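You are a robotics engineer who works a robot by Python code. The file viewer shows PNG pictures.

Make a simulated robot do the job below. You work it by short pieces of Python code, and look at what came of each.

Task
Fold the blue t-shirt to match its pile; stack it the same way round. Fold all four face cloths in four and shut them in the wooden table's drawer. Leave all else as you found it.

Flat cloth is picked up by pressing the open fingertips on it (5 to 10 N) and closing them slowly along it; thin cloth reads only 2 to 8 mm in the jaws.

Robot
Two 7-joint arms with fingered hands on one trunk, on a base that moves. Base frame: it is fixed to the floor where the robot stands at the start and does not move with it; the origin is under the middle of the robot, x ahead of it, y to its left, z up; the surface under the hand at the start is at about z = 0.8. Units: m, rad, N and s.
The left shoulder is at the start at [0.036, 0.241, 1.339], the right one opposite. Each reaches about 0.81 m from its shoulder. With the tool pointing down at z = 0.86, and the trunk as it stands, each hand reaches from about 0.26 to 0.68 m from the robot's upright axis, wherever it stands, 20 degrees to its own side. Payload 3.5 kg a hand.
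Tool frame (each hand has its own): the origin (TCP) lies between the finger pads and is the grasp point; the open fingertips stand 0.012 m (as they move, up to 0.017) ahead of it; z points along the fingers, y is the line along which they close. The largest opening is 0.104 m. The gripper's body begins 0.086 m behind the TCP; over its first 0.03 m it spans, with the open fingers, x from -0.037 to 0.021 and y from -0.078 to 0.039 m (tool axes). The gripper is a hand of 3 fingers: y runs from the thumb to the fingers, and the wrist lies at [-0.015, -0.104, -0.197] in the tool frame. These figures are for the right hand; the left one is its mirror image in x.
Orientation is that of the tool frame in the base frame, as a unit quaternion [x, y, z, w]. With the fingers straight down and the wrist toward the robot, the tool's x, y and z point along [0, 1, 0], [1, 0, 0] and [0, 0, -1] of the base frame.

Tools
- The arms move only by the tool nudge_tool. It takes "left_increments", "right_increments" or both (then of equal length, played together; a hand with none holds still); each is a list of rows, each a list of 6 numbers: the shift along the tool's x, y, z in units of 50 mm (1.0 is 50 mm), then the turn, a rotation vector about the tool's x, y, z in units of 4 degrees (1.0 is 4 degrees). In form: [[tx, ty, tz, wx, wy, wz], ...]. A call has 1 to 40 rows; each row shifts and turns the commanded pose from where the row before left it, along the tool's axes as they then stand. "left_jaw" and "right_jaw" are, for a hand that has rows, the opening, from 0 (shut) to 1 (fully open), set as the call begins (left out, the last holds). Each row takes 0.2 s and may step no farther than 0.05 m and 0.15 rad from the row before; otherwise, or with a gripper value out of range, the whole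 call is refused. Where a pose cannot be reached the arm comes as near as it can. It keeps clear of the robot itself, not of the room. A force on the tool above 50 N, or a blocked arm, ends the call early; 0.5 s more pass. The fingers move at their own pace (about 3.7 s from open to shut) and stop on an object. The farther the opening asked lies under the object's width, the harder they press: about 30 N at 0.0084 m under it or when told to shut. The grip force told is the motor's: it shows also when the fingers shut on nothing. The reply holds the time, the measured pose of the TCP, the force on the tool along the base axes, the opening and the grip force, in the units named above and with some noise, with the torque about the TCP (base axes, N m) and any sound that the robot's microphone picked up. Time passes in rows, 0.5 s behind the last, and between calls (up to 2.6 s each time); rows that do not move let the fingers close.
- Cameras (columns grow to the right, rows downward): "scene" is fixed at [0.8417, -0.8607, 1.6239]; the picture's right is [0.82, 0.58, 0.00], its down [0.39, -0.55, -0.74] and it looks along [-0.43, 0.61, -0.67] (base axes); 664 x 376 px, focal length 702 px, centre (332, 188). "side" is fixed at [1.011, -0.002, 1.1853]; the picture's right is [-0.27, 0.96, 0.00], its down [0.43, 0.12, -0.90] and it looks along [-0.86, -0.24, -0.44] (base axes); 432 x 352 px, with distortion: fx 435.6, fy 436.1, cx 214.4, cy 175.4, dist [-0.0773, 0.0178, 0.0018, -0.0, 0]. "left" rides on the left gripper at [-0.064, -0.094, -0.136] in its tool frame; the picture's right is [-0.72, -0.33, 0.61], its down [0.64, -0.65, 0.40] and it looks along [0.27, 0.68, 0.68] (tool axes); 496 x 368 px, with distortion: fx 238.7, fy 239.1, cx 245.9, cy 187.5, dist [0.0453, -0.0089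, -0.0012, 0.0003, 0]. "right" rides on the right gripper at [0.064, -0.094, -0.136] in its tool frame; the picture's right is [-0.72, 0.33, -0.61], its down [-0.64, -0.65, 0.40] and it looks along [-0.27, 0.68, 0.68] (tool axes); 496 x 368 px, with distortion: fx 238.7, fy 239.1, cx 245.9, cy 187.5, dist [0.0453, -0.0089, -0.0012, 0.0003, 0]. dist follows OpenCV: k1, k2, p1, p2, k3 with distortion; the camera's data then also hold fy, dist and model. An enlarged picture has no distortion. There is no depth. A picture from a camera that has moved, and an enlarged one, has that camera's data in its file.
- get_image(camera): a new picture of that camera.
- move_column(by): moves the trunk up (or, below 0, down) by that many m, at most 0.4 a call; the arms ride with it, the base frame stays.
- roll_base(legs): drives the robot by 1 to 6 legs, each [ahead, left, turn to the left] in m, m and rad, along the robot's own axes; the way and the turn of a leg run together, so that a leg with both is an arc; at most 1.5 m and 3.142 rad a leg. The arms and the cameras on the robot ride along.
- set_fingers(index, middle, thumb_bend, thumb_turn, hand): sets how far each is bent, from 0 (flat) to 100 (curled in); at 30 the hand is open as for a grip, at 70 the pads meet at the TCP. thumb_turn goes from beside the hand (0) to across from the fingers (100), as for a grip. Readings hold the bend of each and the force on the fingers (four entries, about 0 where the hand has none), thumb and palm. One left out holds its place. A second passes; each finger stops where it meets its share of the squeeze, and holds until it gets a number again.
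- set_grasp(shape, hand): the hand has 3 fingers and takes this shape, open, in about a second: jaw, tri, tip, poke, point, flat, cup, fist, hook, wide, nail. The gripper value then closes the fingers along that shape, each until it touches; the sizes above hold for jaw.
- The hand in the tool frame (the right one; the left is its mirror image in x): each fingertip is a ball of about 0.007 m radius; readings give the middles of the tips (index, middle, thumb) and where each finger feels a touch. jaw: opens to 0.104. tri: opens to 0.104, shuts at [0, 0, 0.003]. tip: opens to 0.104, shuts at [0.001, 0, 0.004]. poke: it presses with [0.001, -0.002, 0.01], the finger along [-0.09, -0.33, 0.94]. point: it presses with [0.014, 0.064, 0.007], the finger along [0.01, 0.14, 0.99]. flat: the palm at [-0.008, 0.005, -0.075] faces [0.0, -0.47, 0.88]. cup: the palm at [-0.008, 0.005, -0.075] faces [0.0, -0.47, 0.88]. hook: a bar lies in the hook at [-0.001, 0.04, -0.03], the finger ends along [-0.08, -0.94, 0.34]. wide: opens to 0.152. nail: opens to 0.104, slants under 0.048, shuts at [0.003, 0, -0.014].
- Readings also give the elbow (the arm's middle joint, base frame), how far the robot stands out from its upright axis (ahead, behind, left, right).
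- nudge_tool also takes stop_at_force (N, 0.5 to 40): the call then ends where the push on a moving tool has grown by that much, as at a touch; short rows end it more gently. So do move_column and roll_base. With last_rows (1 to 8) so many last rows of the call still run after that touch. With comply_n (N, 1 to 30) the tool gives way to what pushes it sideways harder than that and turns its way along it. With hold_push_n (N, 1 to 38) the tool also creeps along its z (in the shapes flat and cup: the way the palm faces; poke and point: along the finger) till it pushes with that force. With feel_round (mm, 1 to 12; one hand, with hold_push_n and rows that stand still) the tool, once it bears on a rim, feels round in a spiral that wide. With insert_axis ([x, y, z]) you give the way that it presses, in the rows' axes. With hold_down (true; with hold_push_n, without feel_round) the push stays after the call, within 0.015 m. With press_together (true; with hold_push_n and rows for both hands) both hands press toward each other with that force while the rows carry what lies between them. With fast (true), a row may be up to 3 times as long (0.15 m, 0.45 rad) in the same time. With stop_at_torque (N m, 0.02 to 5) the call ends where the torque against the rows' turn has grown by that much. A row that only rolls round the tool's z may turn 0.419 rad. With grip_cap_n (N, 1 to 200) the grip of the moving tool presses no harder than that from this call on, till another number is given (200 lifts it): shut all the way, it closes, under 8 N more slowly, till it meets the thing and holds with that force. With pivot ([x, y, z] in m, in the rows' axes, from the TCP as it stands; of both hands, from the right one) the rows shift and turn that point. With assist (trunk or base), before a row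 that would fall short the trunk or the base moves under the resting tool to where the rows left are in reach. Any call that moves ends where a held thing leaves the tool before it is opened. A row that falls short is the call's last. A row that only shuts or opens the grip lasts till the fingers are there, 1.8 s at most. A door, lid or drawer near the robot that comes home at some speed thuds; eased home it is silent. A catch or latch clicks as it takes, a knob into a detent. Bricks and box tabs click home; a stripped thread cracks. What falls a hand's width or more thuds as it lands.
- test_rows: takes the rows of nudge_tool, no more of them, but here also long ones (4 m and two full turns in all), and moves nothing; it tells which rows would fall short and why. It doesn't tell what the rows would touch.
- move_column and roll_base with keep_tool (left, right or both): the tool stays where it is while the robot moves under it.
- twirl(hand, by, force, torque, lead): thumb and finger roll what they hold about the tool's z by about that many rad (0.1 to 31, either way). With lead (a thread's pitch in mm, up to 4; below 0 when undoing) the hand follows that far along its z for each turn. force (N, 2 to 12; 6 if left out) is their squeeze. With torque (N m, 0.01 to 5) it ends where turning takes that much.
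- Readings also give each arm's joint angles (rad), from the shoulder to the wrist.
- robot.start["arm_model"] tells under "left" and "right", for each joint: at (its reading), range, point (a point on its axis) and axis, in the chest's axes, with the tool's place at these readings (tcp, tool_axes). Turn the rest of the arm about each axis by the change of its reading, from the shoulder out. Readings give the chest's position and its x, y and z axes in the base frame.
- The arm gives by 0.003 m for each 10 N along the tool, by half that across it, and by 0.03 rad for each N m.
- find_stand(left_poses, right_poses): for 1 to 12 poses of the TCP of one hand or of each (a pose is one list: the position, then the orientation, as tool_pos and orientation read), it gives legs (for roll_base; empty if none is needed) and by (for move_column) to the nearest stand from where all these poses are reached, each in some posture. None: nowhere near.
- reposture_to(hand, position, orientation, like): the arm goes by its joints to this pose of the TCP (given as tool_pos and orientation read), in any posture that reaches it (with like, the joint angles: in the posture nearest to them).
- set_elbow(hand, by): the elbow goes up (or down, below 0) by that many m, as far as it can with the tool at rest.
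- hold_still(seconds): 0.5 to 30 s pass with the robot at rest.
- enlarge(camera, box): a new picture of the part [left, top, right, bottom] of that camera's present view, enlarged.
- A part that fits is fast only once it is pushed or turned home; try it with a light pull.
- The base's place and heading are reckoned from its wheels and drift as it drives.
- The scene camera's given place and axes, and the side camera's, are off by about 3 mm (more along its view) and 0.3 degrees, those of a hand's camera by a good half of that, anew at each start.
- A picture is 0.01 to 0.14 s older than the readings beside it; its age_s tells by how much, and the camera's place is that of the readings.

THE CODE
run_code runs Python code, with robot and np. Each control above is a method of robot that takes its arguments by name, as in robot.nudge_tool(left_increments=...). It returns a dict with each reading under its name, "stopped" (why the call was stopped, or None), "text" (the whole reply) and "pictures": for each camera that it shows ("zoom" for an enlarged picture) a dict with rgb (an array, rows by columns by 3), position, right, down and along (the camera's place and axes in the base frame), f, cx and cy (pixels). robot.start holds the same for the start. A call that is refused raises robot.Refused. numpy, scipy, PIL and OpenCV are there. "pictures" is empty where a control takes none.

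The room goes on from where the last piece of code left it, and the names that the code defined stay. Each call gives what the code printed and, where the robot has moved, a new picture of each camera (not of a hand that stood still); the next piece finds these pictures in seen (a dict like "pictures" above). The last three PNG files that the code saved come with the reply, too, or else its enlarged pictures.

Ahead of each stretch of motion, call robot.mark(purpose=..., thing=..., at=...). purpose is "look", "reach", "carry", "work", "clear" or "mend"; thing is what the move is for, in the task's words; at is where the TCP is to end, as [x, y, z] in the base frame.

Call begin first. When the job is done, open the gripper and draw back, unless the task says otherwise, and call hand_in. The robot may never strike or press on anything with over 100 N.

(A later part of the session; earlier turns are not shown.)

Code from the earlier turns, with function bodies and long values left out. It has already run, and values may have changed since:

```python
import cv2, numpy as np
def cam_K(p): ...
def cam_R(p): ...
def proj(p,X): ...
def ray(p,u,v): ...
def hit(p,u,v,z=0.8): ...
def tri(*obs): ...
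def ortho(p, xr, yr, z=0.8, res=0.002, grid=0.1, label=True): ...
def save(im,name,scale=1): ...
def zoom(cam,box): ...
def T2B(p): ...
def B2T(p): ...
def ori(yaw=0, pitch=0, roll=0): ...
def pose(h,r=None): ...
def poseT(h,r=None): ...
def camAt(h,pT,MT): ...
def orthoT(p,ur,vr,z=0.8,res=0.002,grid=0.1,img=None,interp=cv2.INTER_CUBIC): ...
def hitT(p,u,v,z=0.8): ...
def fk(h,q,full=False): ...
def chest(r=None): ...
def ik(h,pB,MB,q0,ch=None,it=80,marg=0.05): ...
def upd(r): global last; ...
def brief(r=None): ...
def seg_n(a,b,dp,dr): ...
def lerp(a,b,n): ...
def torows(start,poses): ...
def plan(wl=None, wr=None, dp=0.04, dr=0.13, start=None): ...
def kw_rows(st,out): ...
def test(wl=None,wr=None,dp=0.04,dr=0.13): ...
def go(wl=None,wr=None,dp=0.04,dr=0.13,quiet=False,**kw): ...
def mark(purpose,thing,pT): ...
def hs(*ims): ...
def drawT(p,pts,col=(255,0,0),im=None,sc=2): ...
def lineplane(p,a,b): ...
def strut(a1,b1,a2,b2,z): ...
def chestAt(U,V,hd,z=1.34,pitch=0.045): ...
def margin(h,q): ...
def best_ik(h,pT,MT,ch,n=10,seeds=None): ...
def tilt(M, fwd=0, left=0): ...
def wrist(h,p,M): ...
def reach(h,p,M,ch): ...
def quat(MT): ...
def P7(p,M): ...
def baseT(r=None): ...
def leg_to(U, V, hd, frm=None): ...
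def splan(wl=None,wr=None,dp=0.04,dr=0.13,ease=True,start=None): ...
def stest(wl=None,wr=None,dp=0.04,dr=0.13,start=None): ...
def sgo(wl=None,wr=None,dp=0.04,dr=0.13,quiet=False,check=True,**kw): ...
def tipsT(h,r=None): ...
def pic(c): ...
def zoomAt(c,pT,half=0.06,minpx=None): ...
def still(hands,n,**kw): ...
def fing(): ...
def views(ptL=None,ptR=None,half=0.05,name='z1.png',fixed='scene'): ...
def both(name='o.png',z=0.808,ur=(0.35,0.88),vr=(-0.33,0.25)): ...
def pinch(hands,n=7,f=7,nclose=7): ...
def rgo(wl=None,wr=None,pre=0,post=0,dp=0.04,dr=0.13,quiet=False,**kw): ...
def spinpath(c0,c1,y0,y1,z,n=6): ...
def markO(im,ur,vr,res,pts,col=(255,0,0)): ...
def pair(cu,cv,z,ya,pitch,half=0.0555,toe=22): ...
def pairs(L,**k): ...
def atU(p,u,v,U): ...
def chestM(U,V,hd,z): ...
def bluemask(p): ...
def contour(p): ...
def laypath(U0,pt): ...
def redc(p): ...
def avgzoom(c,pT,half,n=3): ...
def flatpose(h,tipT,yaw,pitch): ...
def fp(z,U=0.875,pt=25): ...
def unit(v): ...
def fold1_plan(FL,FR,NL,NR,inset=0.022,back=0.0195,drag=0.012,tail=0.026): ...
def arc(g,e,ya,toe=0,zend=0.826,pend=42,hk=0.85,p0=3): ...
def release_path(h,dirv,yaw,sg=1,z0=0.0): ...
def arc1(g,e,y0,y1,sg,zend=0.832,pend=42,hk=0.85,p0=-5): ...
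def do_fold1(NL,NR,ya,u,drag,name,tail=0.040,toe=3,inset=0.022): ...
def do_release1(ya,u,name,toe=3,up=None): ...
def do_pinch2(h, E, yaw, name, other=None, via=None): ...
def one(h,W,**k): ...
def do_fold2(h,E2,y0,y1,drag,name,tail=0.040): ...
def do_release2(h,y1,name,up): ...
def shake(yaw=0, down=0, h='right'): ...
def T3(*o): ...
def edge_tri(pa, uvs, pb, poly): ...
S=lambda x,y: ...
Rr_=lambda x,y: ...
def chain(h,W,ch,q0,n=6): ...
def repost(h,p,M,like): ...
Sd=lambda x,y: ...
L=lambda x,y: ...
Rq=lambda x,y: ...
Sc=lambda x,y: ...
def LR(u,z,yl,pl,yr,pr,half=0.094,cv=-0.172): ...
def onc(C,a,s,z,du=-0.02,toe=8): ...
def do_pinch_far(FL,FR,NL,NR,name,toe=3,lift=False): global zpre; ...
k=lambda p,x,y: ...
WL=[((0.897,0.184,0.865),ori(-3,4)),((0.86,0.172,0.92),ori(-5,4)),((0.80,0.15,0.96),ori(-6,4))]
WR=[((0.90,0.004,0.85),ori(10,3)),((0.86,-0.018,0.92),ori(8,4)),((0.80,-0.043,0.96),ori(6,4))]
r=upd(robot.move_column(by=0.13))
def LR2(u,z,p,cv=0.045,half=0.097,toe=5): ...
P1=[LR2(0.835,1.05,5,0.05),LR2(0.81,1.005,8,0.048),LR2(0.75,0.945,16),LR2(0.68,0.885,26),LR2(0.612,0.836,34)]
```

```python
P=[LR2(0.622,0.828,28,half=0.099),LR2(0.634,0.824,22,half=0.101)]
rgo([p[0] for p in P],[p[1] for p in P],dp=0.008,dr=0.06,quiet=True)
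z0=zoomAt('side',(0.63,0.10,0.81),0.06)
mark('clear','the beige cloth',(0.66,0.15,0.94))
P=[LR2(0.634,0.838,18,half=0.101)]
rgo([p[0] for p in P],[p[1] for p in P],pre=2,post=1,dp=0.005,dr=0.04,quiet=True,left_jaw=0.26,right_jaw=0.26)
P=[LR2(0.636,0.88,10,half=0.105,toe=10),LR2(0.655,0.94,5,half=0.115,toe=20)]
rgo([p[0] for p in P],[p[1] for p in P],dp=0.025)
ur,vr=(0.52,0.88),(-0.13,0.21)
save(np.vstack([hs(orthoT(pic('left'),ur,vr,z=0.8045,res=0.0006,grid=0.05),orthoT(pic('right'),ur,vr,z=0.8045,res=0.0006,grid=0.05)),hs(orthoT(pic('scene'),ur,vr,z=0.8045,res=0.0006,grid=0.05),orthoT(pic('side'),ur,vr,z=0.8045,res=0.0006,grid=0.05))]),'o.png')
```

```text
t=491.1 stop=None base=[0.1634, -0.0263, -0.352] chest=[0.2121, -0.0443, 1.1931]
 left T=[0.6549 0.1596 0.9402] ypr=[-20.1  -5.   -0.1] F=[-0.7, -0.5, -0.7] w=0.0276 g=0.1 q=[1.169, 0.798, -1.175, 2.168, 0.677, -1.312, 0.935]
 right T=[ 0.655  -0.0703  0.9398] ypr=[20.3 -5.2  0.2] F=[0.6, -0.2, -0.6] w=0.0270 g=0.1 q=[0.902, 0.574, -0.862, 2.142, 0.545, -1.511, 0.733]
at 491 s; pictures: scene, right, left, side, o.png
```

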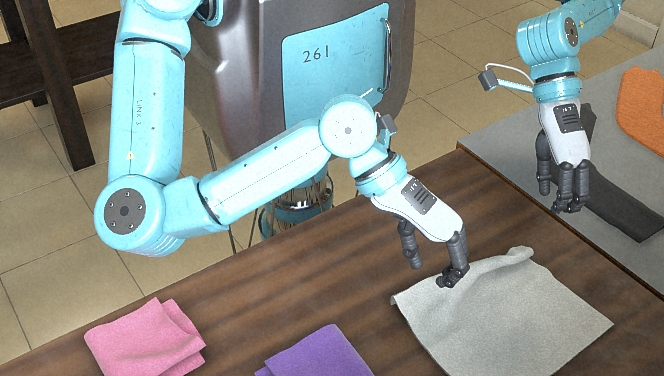

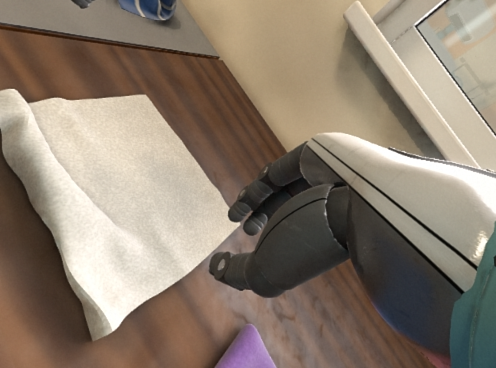

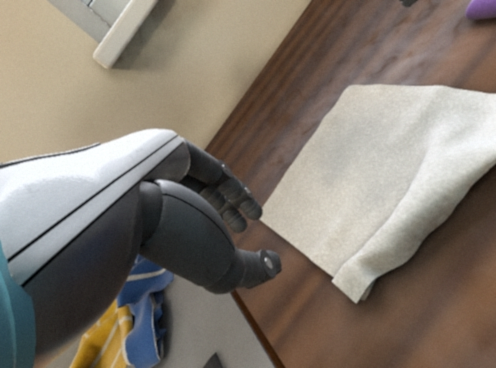

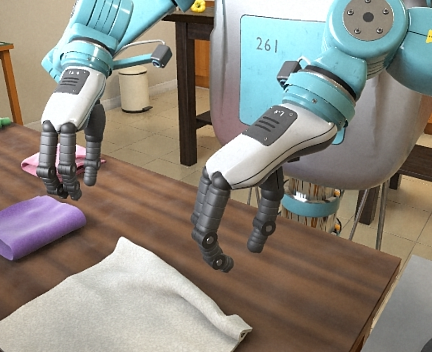

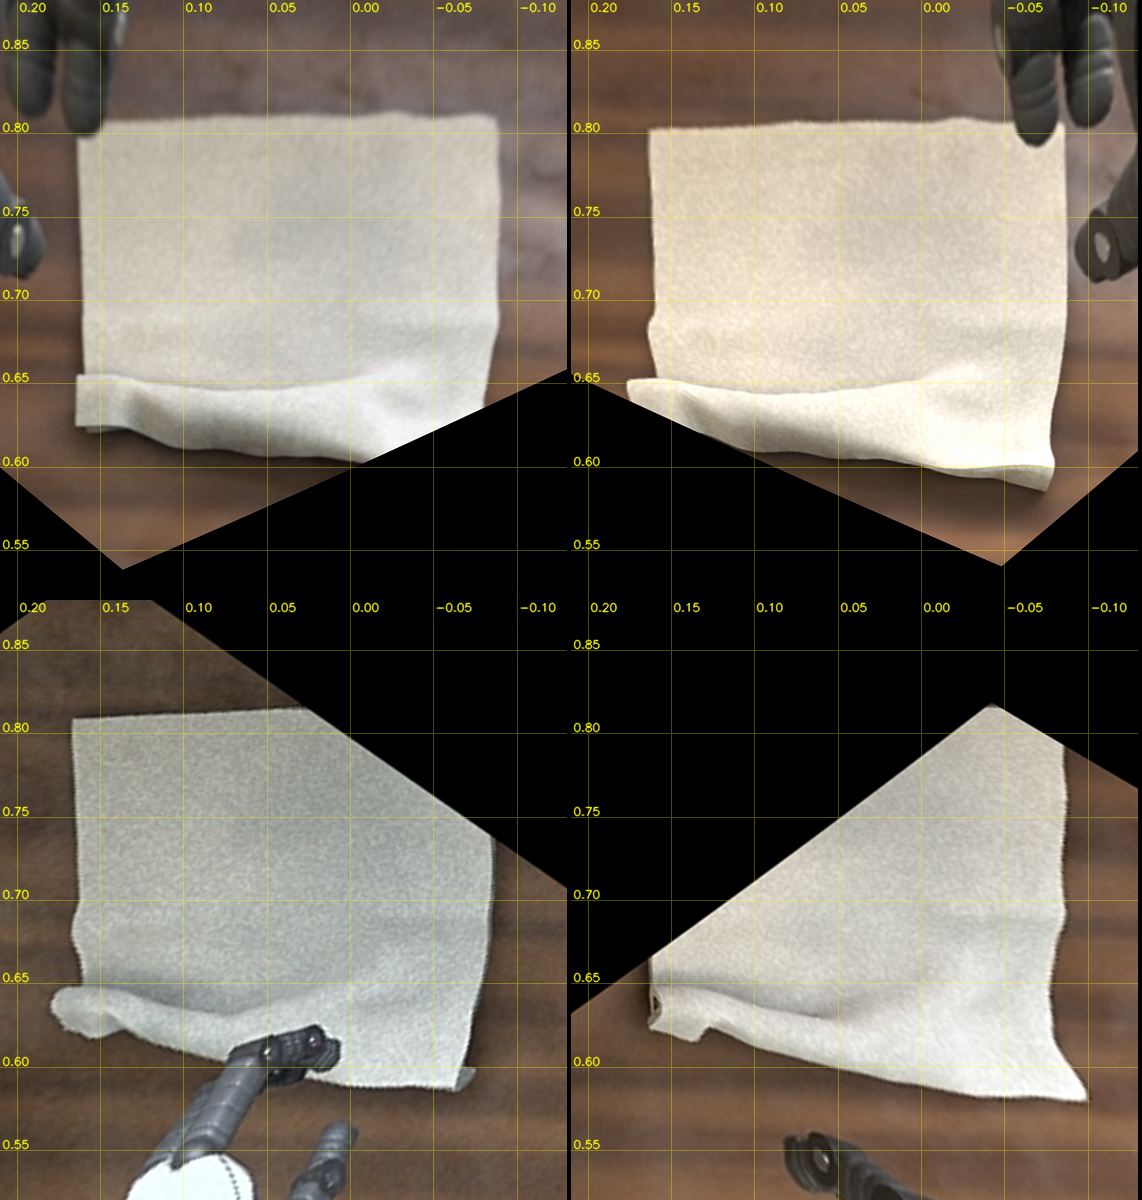

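```python
save(np.vstack([hs(zoomAt('side',(0.63,0.15,0.81),0.035)['rgb'],zoomAt('side',(0.60,-0.07,0.81),0.035)['rgb']),hs(zoomAt('left',(0.63,0.15,0.81),0.035)['rgb'][:352,:432],zoomAt('right',(0.60,-0.06,0.81),0.035)['rgb'][:352,:432])]),'a.png',1.7)
save(zoomAt('scene',(0.61,-0.05,0.81),0.04)['rgb'],'b.png',1.3)
```

```text
at 491 s; pictures: a.png, b.png
```

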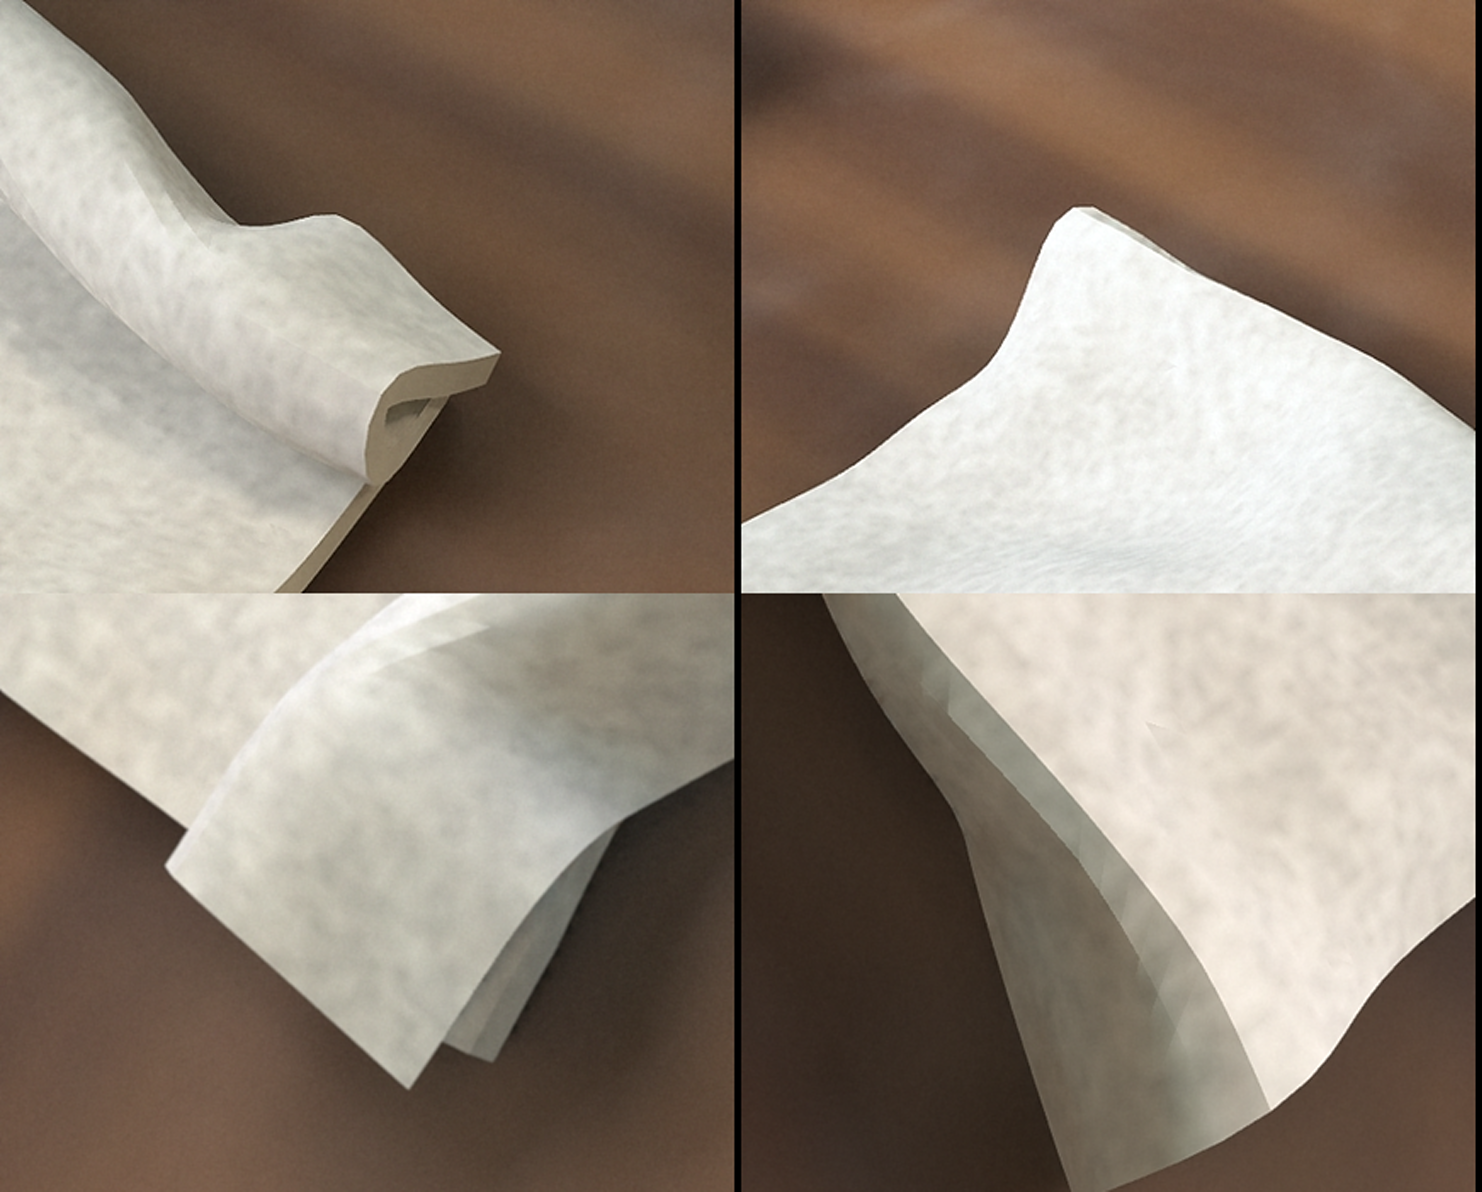

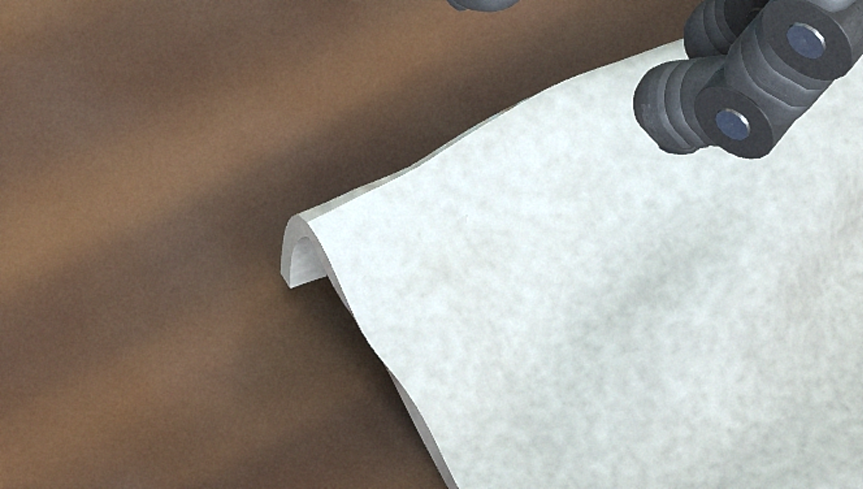

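```python
FL,FR,NL,NR=(0.804,0.163),(0.808,-0.088),(0.555,0.160),(0.559,-0.091)
g,ya,u,drag=do_pinch_far(FL,FR,NL,NR,'the beige cloth')
```

```text
t=498.6 stop=None base=[0.1634, -0.0263, -0.352] chest=[0.2113, -0.0438, 1.1926]
 left T=[0.7874 0.1407 0.8139] ypr=[-2.2 -3.4 -0.2] F=[-0.6, -0.2, 7.1] w=0.0000 g=29.8 q=[1.11, 0.387, -1.244, 1.349, 0.438, -1.082, 1.014]
 right T=[ 0.7905 -0.0655  0.8132] ypr=[ 3.7 -3.3 -0. ] F=[1.7, 0.3, 7.6] w=0.0000 g=30.5 q=[0.948, 0.265, -0.941, 1.309, 0.293, -1.138, 0.777]
drag {'left': 0.012007986651442709, 'right': 0.021524570684216107}
at 499 s; pictures: scene, right, left, side, a.png
```

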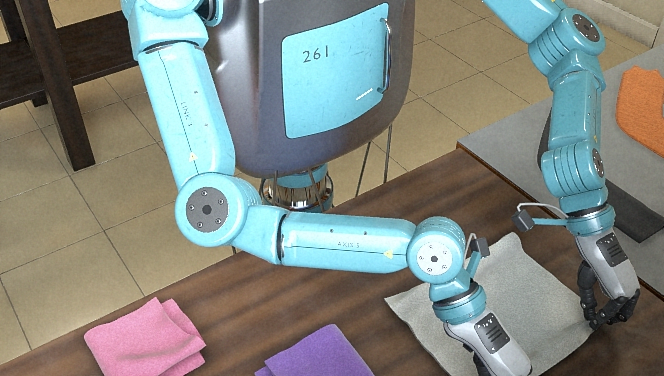

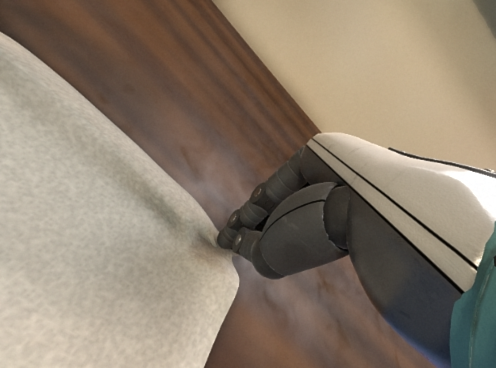

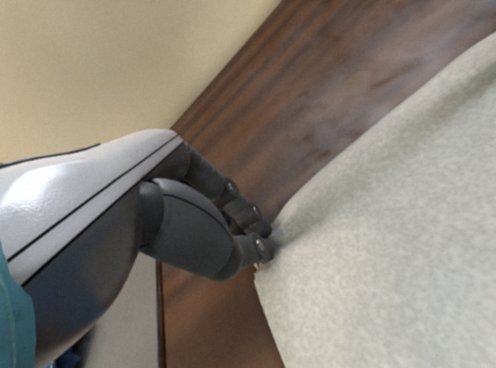

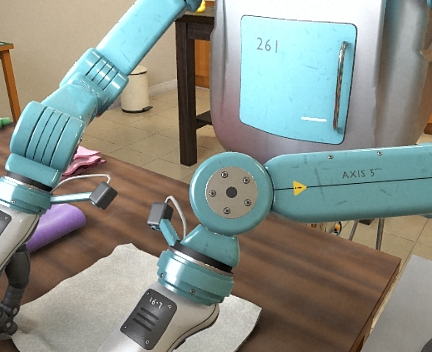

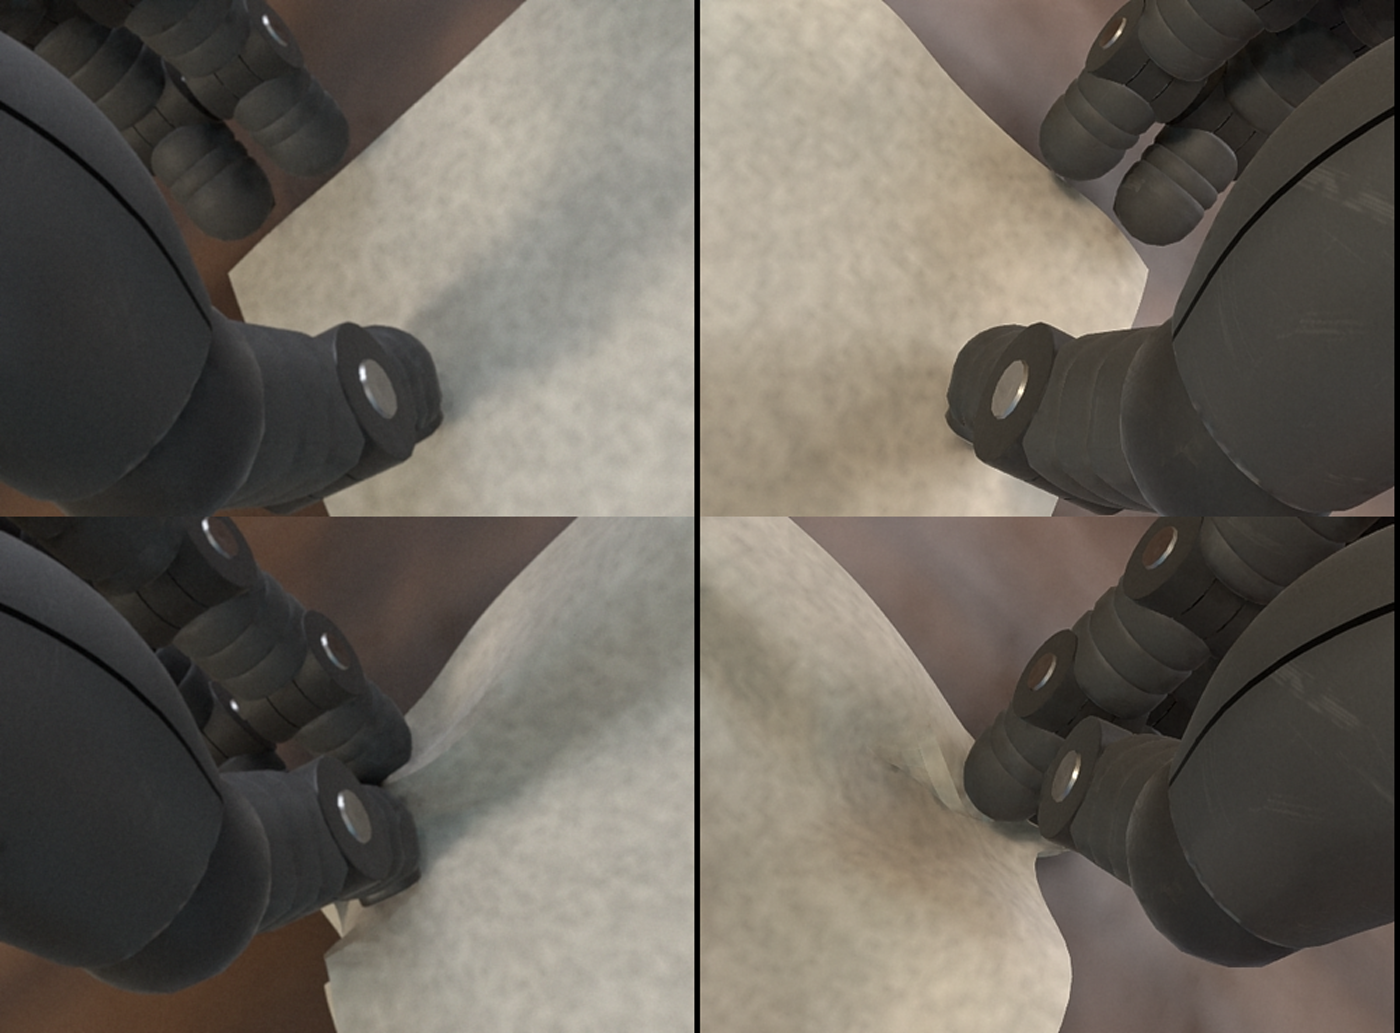

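```python
pL,pR=poseT('left')[0],poseT('right')[0]; fing()
save(hs(zoomAt('left',pR,0.03)['rgb'],zoomAt('side',pR,0.03)['rgb'],zoomAt('scene',pL,0.03)['rgb'][:,100:560]),'a.png',1.35)
both('o.png',z=0.8045,ur=(0.5,0.88),vr=(-0.15,0.22))
```

```text
left bend [70.0, 72.0, 68.0, 100.0] ff [0.0, 0.0, 0.0, 0.0, 0.1, 0.0] tips [[0.7908, 0.1342, 0.8106], [0.7856, 0.152, 0.8107], [0.7769, 0.1407, 0.8107]]
   right bend [73.0, 71.0, 71.0, 100.0] ff [0.0, 0.1, 0.0, 0.1, 0.0, 0.0] tips [[0.7863, -0.0606, 0.8118], [0.7946, -0.075, 0.8091], [0.7904, -0.0685, 0.8142]]
at 499 s; pictures: a.png, o.png
```

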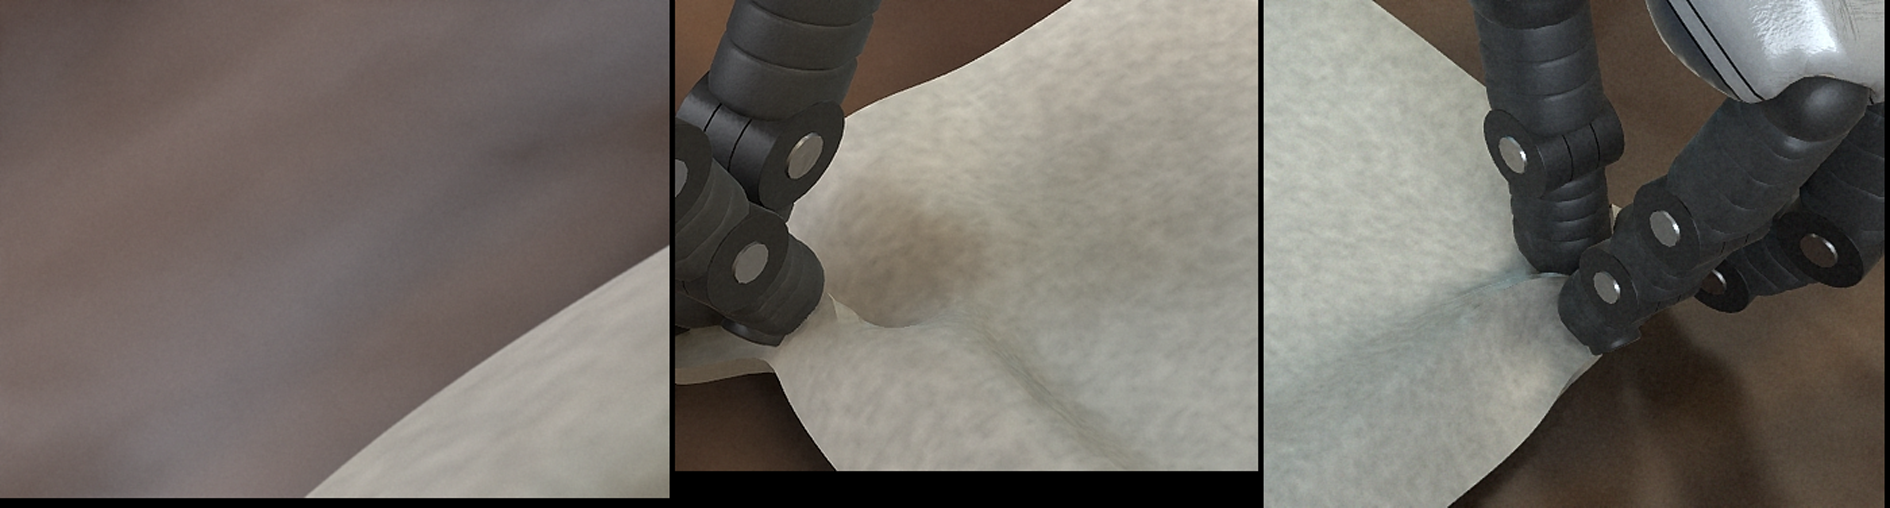

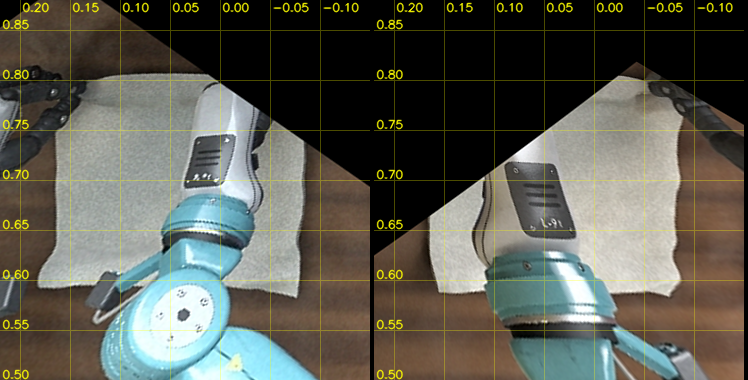

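```python
save(np.vstack([hs(zoomAt('side',(0.60,0.15,0.81),0.035)['rgb'],zoomAt('side',(0.59,-0.07,0.81),0.035)['rgb']),hs(zoomAt('scene',(0.60,0.15,0.81),0.035)['rgb'][:352,116:548],zoomAt('scene',(0.59,-0.06,0.81),0.035)['rgb'][:352,116:548])]),'a.png',1.6)
```

```text
at 499 s; pictures: a.png
```

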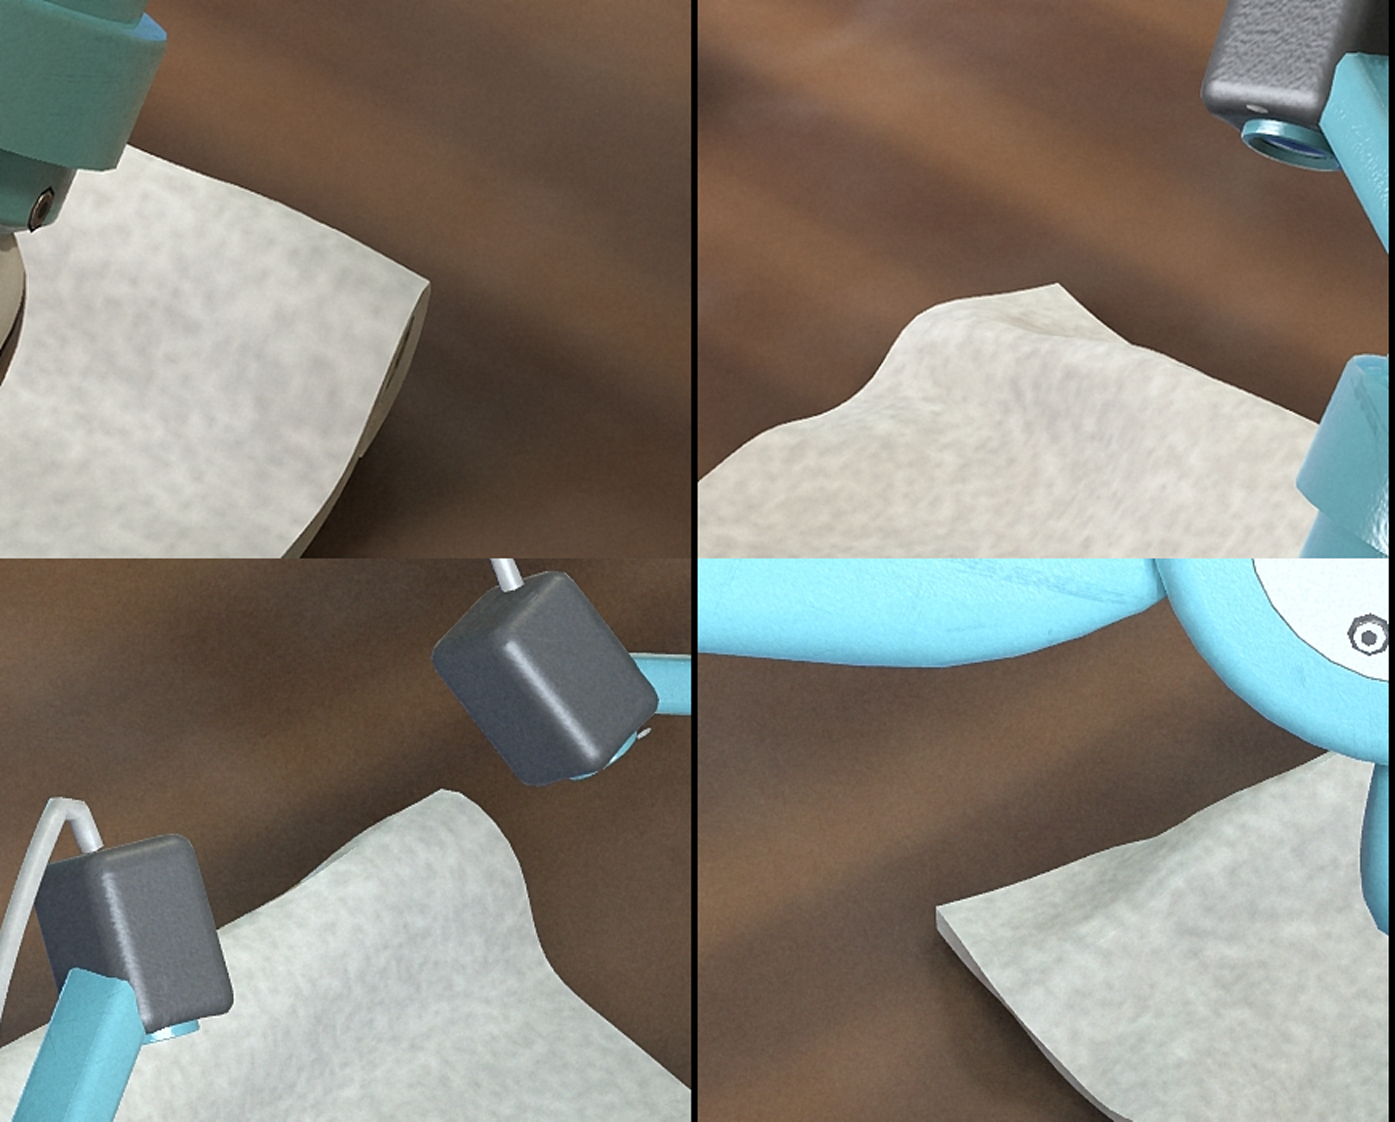

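```python
mark('work','shake out the beige cloth',(0.62,0.14,1.06))
def LR3(u,z,p,cv=0.0375,half=0.102,toe=3): return ((u,cv+half,z),ori(-toe,p)),((u,cv-half,z),ori(toe,p))
P=[LR3(0.787,0.835,3),LR3(0.778,0.868,3)]
rgo([p[0] for p in P],[p[1] for p in P],dp=0.016); fing()
pL,pR=poseT('left')[0],poseT('right')[0]
save(hs(zoomAt('left',pL,0.04)['rgb'],zoomAt('right',pR,0.04)['rgb'],zoomAt('side',pR,0.03)['rgb']),'a.png',1.3)
```

```text
t=499.8 stop=stopped in row 4 (right hand): the held thing left the tool; the commanded pose is now the measured one base=[0.1634, -0.0263, -0.352] chest=[0.2123, -0.0443, 1.1925]
 left T=[0.7825 0.1399 0.8508] ypr=[-2.6 -2.8  0.2] F=[-0.3, 0.1, 0.1] w=0.0000 g=29.8 q=[1.154, 0.415, -1.215, 1.449, 0.492, -1.189, 0.988]
 right T=[ 0.7821 -0.0658  0.8503] ypr=[ 3.  -2.8 -0.2] F=[0.7, 0.0, -0.6] w=0.0000 g=30.0 q=[0.97, 0.288, -0.913, 1.433, 0.318, -1.276, 0.784]
   left bend [70.0, 72.0, 69.0, 100.0] ff [0.0, 0.1, 0.0, 0.0, 0.0, 0.0] tips [[0.7857, 0.1335, 0.8474], [0.7815, 0.1521, 0.8481], [0.7719, 0.14, 0.8477]]
   right bend [73.0, 71.0, 71.0, 100.0] ff [0.0, 0.0, 0.1, 0.1, 0.0, 0.0] tips [[0.7767, -0.0609, 0.8486], [0.786, -0.0772, 0.8463], [0.782, -0.0689, 0.8513]]
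at 500 s; pictures: scene, right, left, side, a.png
```

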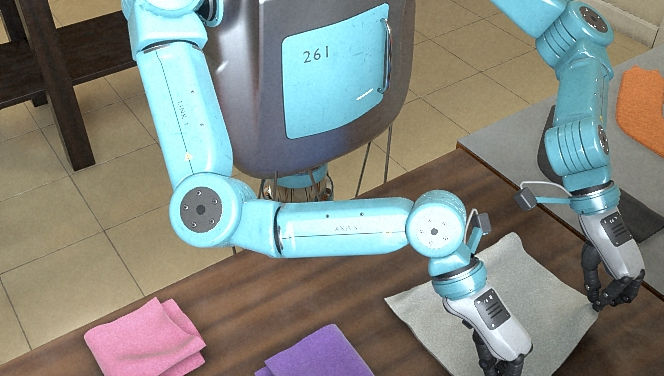

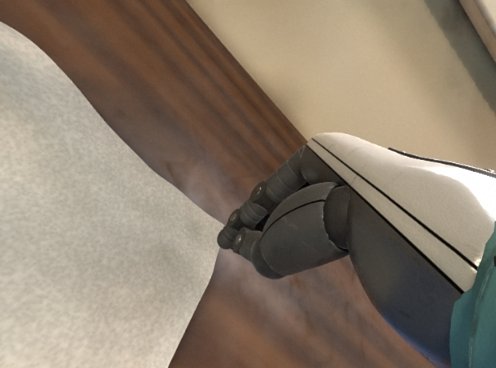

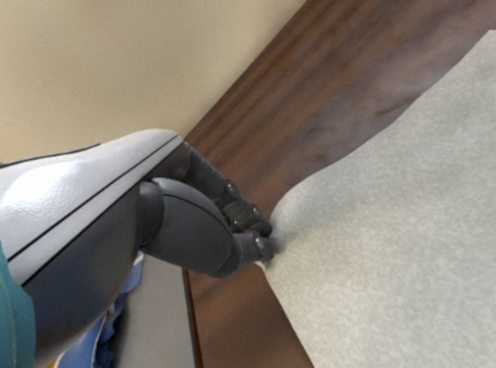

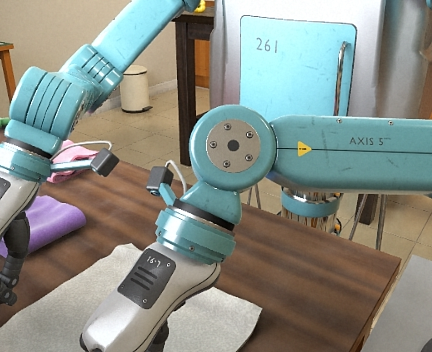

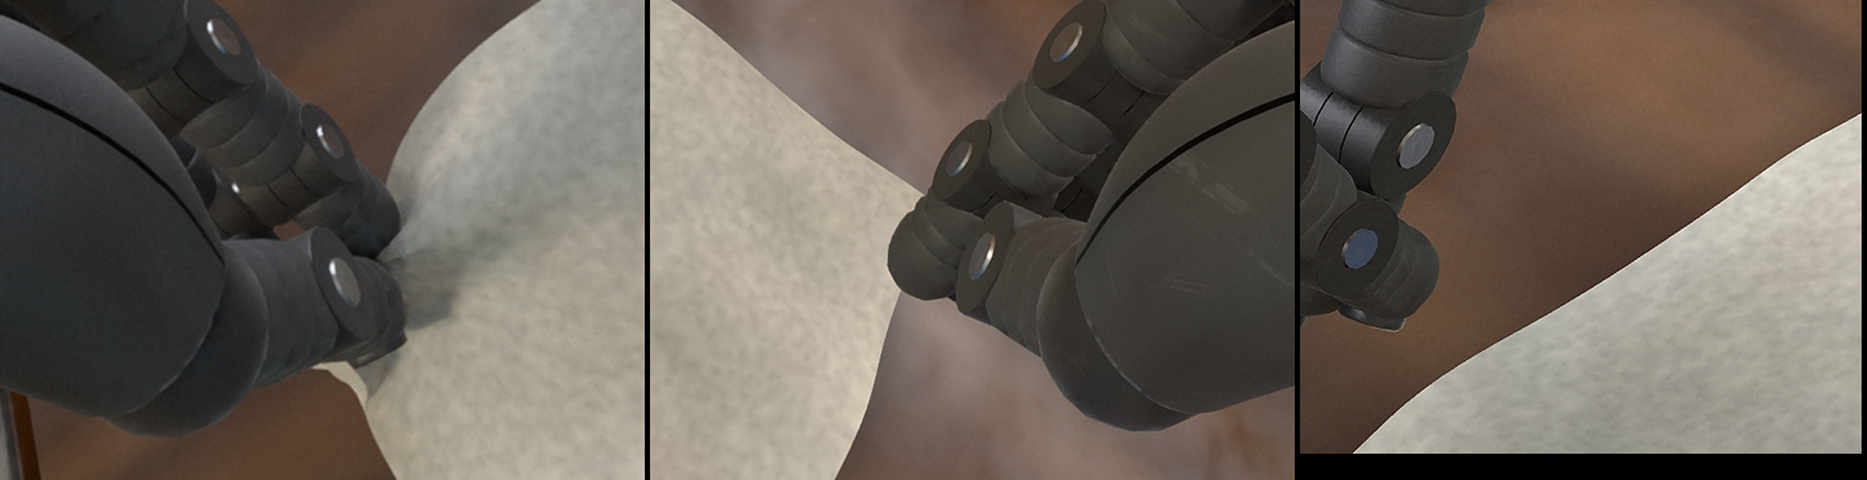

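```python
print(hitT(seen['left'],491,30,0.8045))
save(hs(orthoT(seen['right'],(0.72,0.86),(-0.12,0.02),z=0.8045,res=0.00025,grid=0.02),orthoT(seen['left'],(0.72,0.86),(-0.12,0.02),z=0.8045,res=0.00025,grid=0.02)),'o.png')
```

```text
[ 0.81877169 -0.07507027  0.8045    ]
at 500 s; pictures: o.png
```

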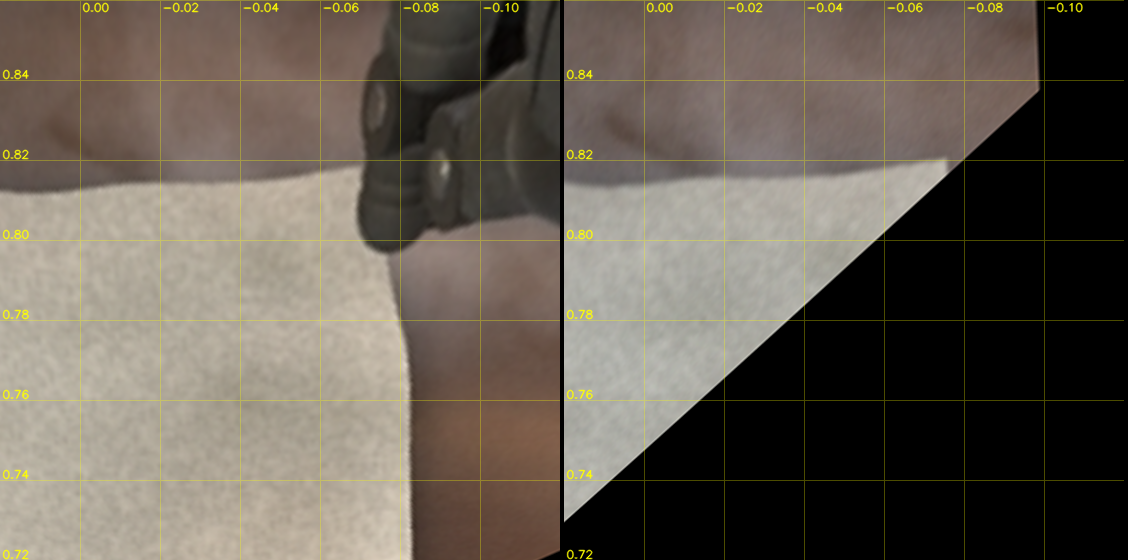

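```python
GR=(0.7945,-0.054); MR=ori(4,1)
mark('mend','the right far corner of the beige cloth',(*GR,0.815))
one('right',[((*GR,0.842),MR),((*GR,0.819),MR)],pre=3,dp=0.01,right_jaw=0.33,quiet=True)
z0=zoomAt('right',(*GR,0.81),0.045); print(tipsT('right'))
still(('right',),6,hold_push_n=7); still(('right',),9,hold_push_n=7,right_jaw=0.0); brief(); fing()
save(hs(z0['rgb'],zoomAt('right',(*GR,0.81),0.04)['rgb'],zoomAt('side',(*GR,0.81),0.03)['rgb']),'a.png',1.3)
```

```text
[[ 0.8179772  -0.04631857  0.81498083]
 [ 0.81922808 -0.06337308  0.81468289]
 [ 0.76961675 -0.0575824   0.81480077]]
t=507.4 stop=None base=[0.1634, -0.0263, -0.352] chest=[0.212, -0.0441, 1.1926]
 left T=[0.7823 0.1401 0.8509] ypr=[-2.6 -2.8  0.2] F=[0.1, -0.2, 0.5] w=0.0000 g=30.4 q=[1.154, 0.415, -1.215, 1.449, 0.492, -1.189, 0.988]
 right T=[ 0.7957 -0.0532  0.8119] ypr=[ 4.  -1.4  0.1] F=[1.8, 0.0, 7.4] w=0.0004 g=30.5 q=[0.972, 0.208, -0.927, 1.229, 0.312, -1.145, 0.742]
   left bend [70.0, 72.0, 69.0, 100.0] ff [0.1, 0.1, 0.1, 0.1, 0.0, 0.1] tips [[0.7856, 0.1336, 0.8475], [0.7814, 0.1522, 0.8482], [0.7717, 0.1402, 0.8478]]
   right bend [72.0, 72.0, 73.0, 100.0] ff [0.0, 0.0, 0.1, 0.0, 0.1, 0.0] tips [[0.7964, -0.0469, 0.8115], [0.7996, -0.0656, 0.8097], [0.7995, -0.0547, 0.815]]
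at 508 s; pictures: scene, right, side, a.png
```

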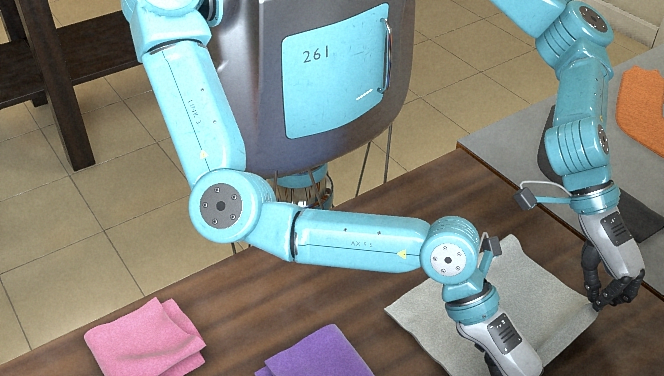

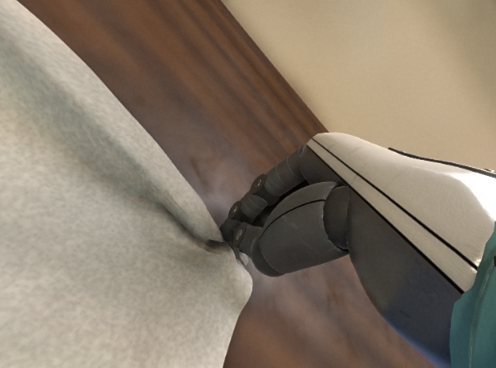

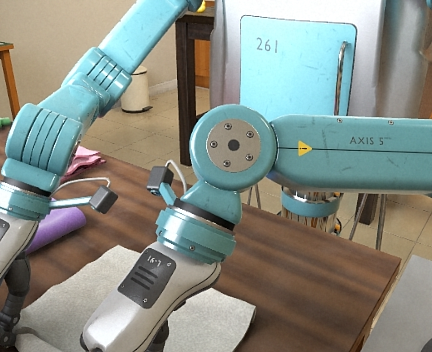

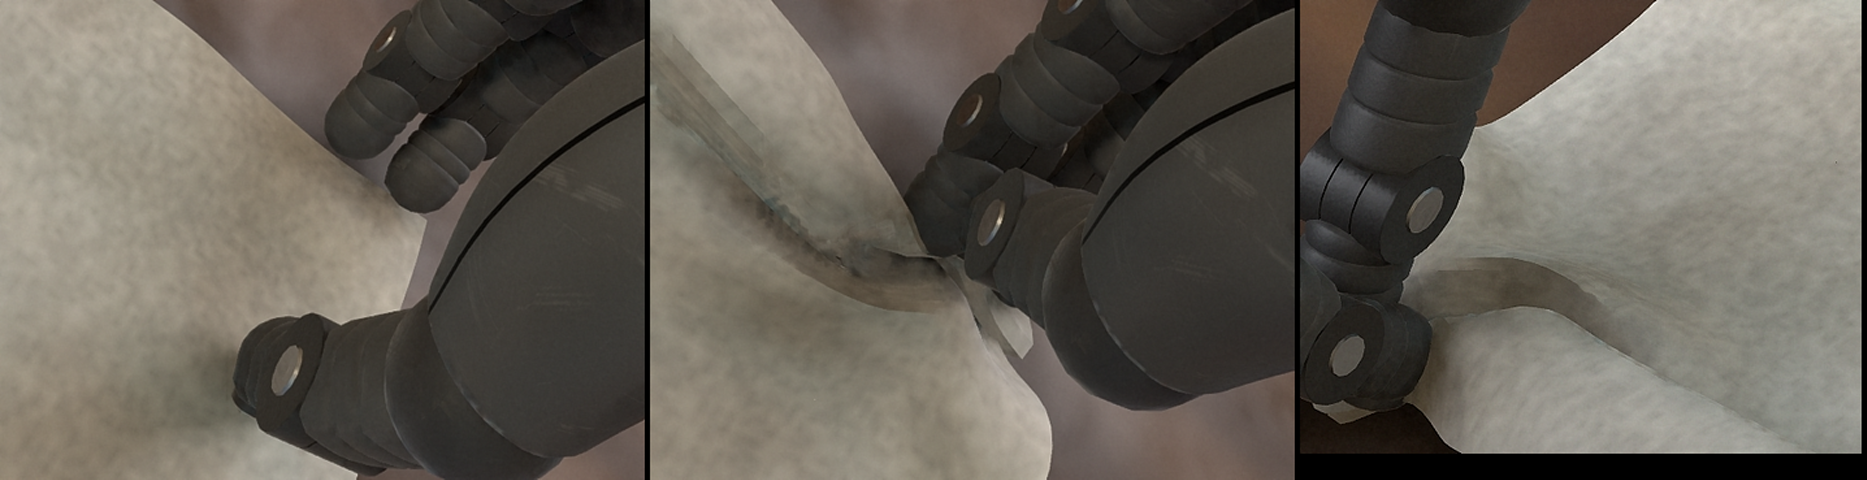

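```python
one('right',[((0.793,-0.057,0.83),MR),((0.785,-0.061,0.85),ori(3,3))],dp=0.012); fing()
pR=poseT('right')[0]
save(hs(zoomAt('right',pR,0.04)['rgb'],zoomAt('side',pR,0.03)['rgb']),'a.png',1.5)
```

```text
t=508.5 stop=stopped in row 4 (right hand): the held thing left the tool; the commanded pose is now the measured one base=[0.1634, -0.0263, -0.352] chest=[0.2122, -0.0444, 1.1925]
 left T=[0.7825 0.1401 0.851 ] ypr=[-2.6 -2.8  0.2] F=[0.1, -0.2, 0.2] w=0.0000 g=29.8 q=[1.154, 0.415, -1.215, 1.449, 0.492, -1.189, 0.988]
 right T=[ 0.7859 -0.0613  0.8415] ypr=[ 3.4 -2.3 -0.2] F=[0.8, 0.2, -0.2] w=0.0006 g=30.1 q=[0.967, 0.26, -0.906, 1.381, 0.311, -1.25, 0.761]
   left bend [70.0, 72.0, 69.0, 100.0] ff [0.1, 0.1, 0.0, 0.1, 0.0, 0.0] tips [[0.7858, 0.1336, 0.8476], [0.7816, 0.1522, 0.8483], [0.772, 0.1401, 0.8479]]
   right bend [72.0, 71.0, 73.0, 100.0] ff [0.1, 0.1, 0.1, 0.1, 0.0, 0.0] tips [[0.7869, -0.0544, 0.8407], [0.7897, -0.0715, 0.8398], [0.7898, -0.0623, 0.8437]]
at 509 s; pictures: scene, right, side, a.png
```

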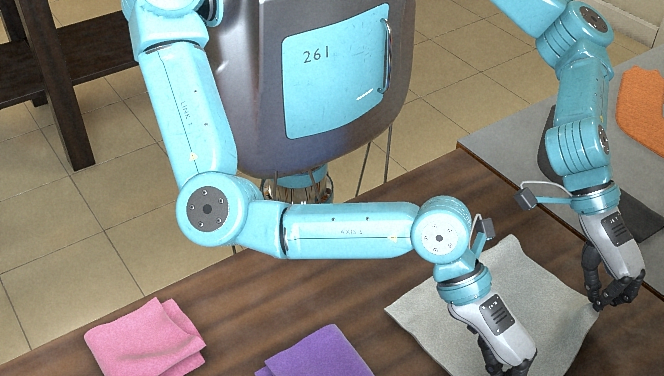

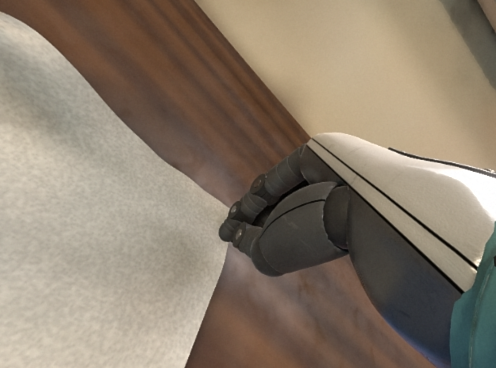

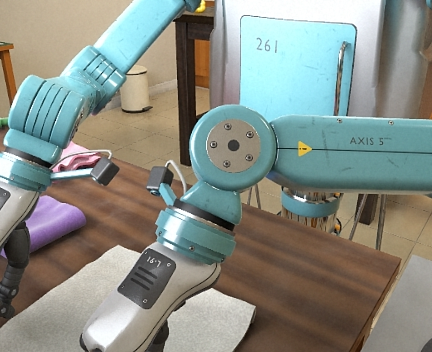

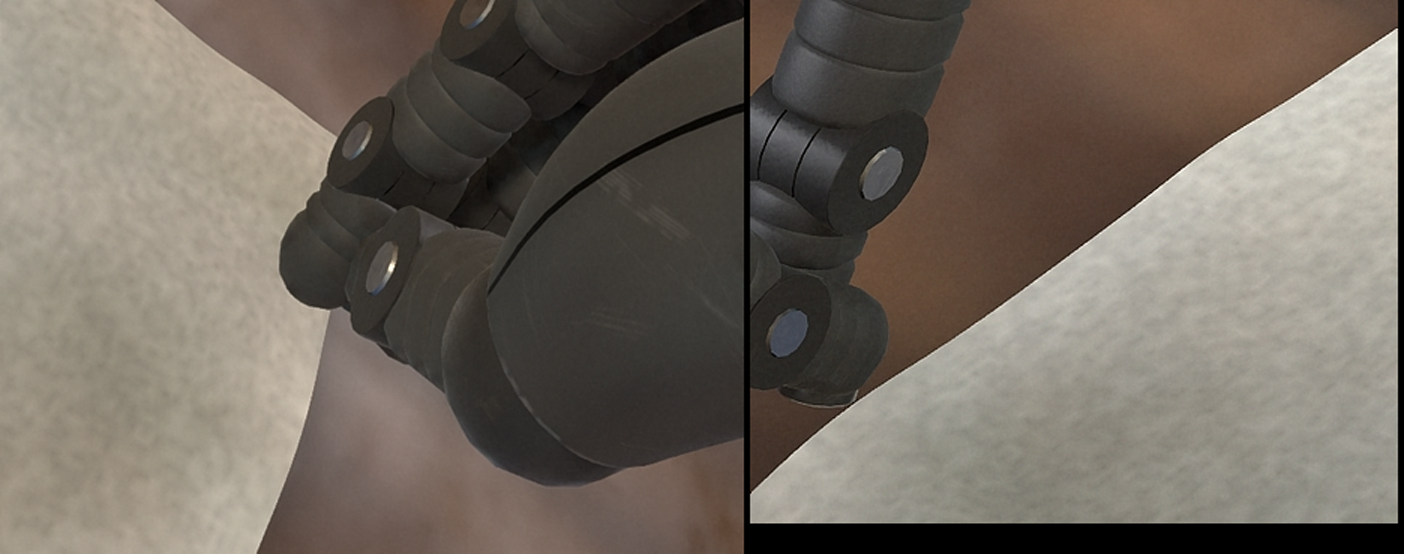

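```python
save(hs(orthoT(seen['right'],(0.72,0.86),(-0.12,0.02),z=0.8045,res=0.00025,grid=0.02),orthoT(pic('left'),(0.72,0.86),(-0.12,0.02),z=0.8045,res=0.00025,grid=0.02)),'o.png')
```

```text
at 509 s; pictures: o.png
```

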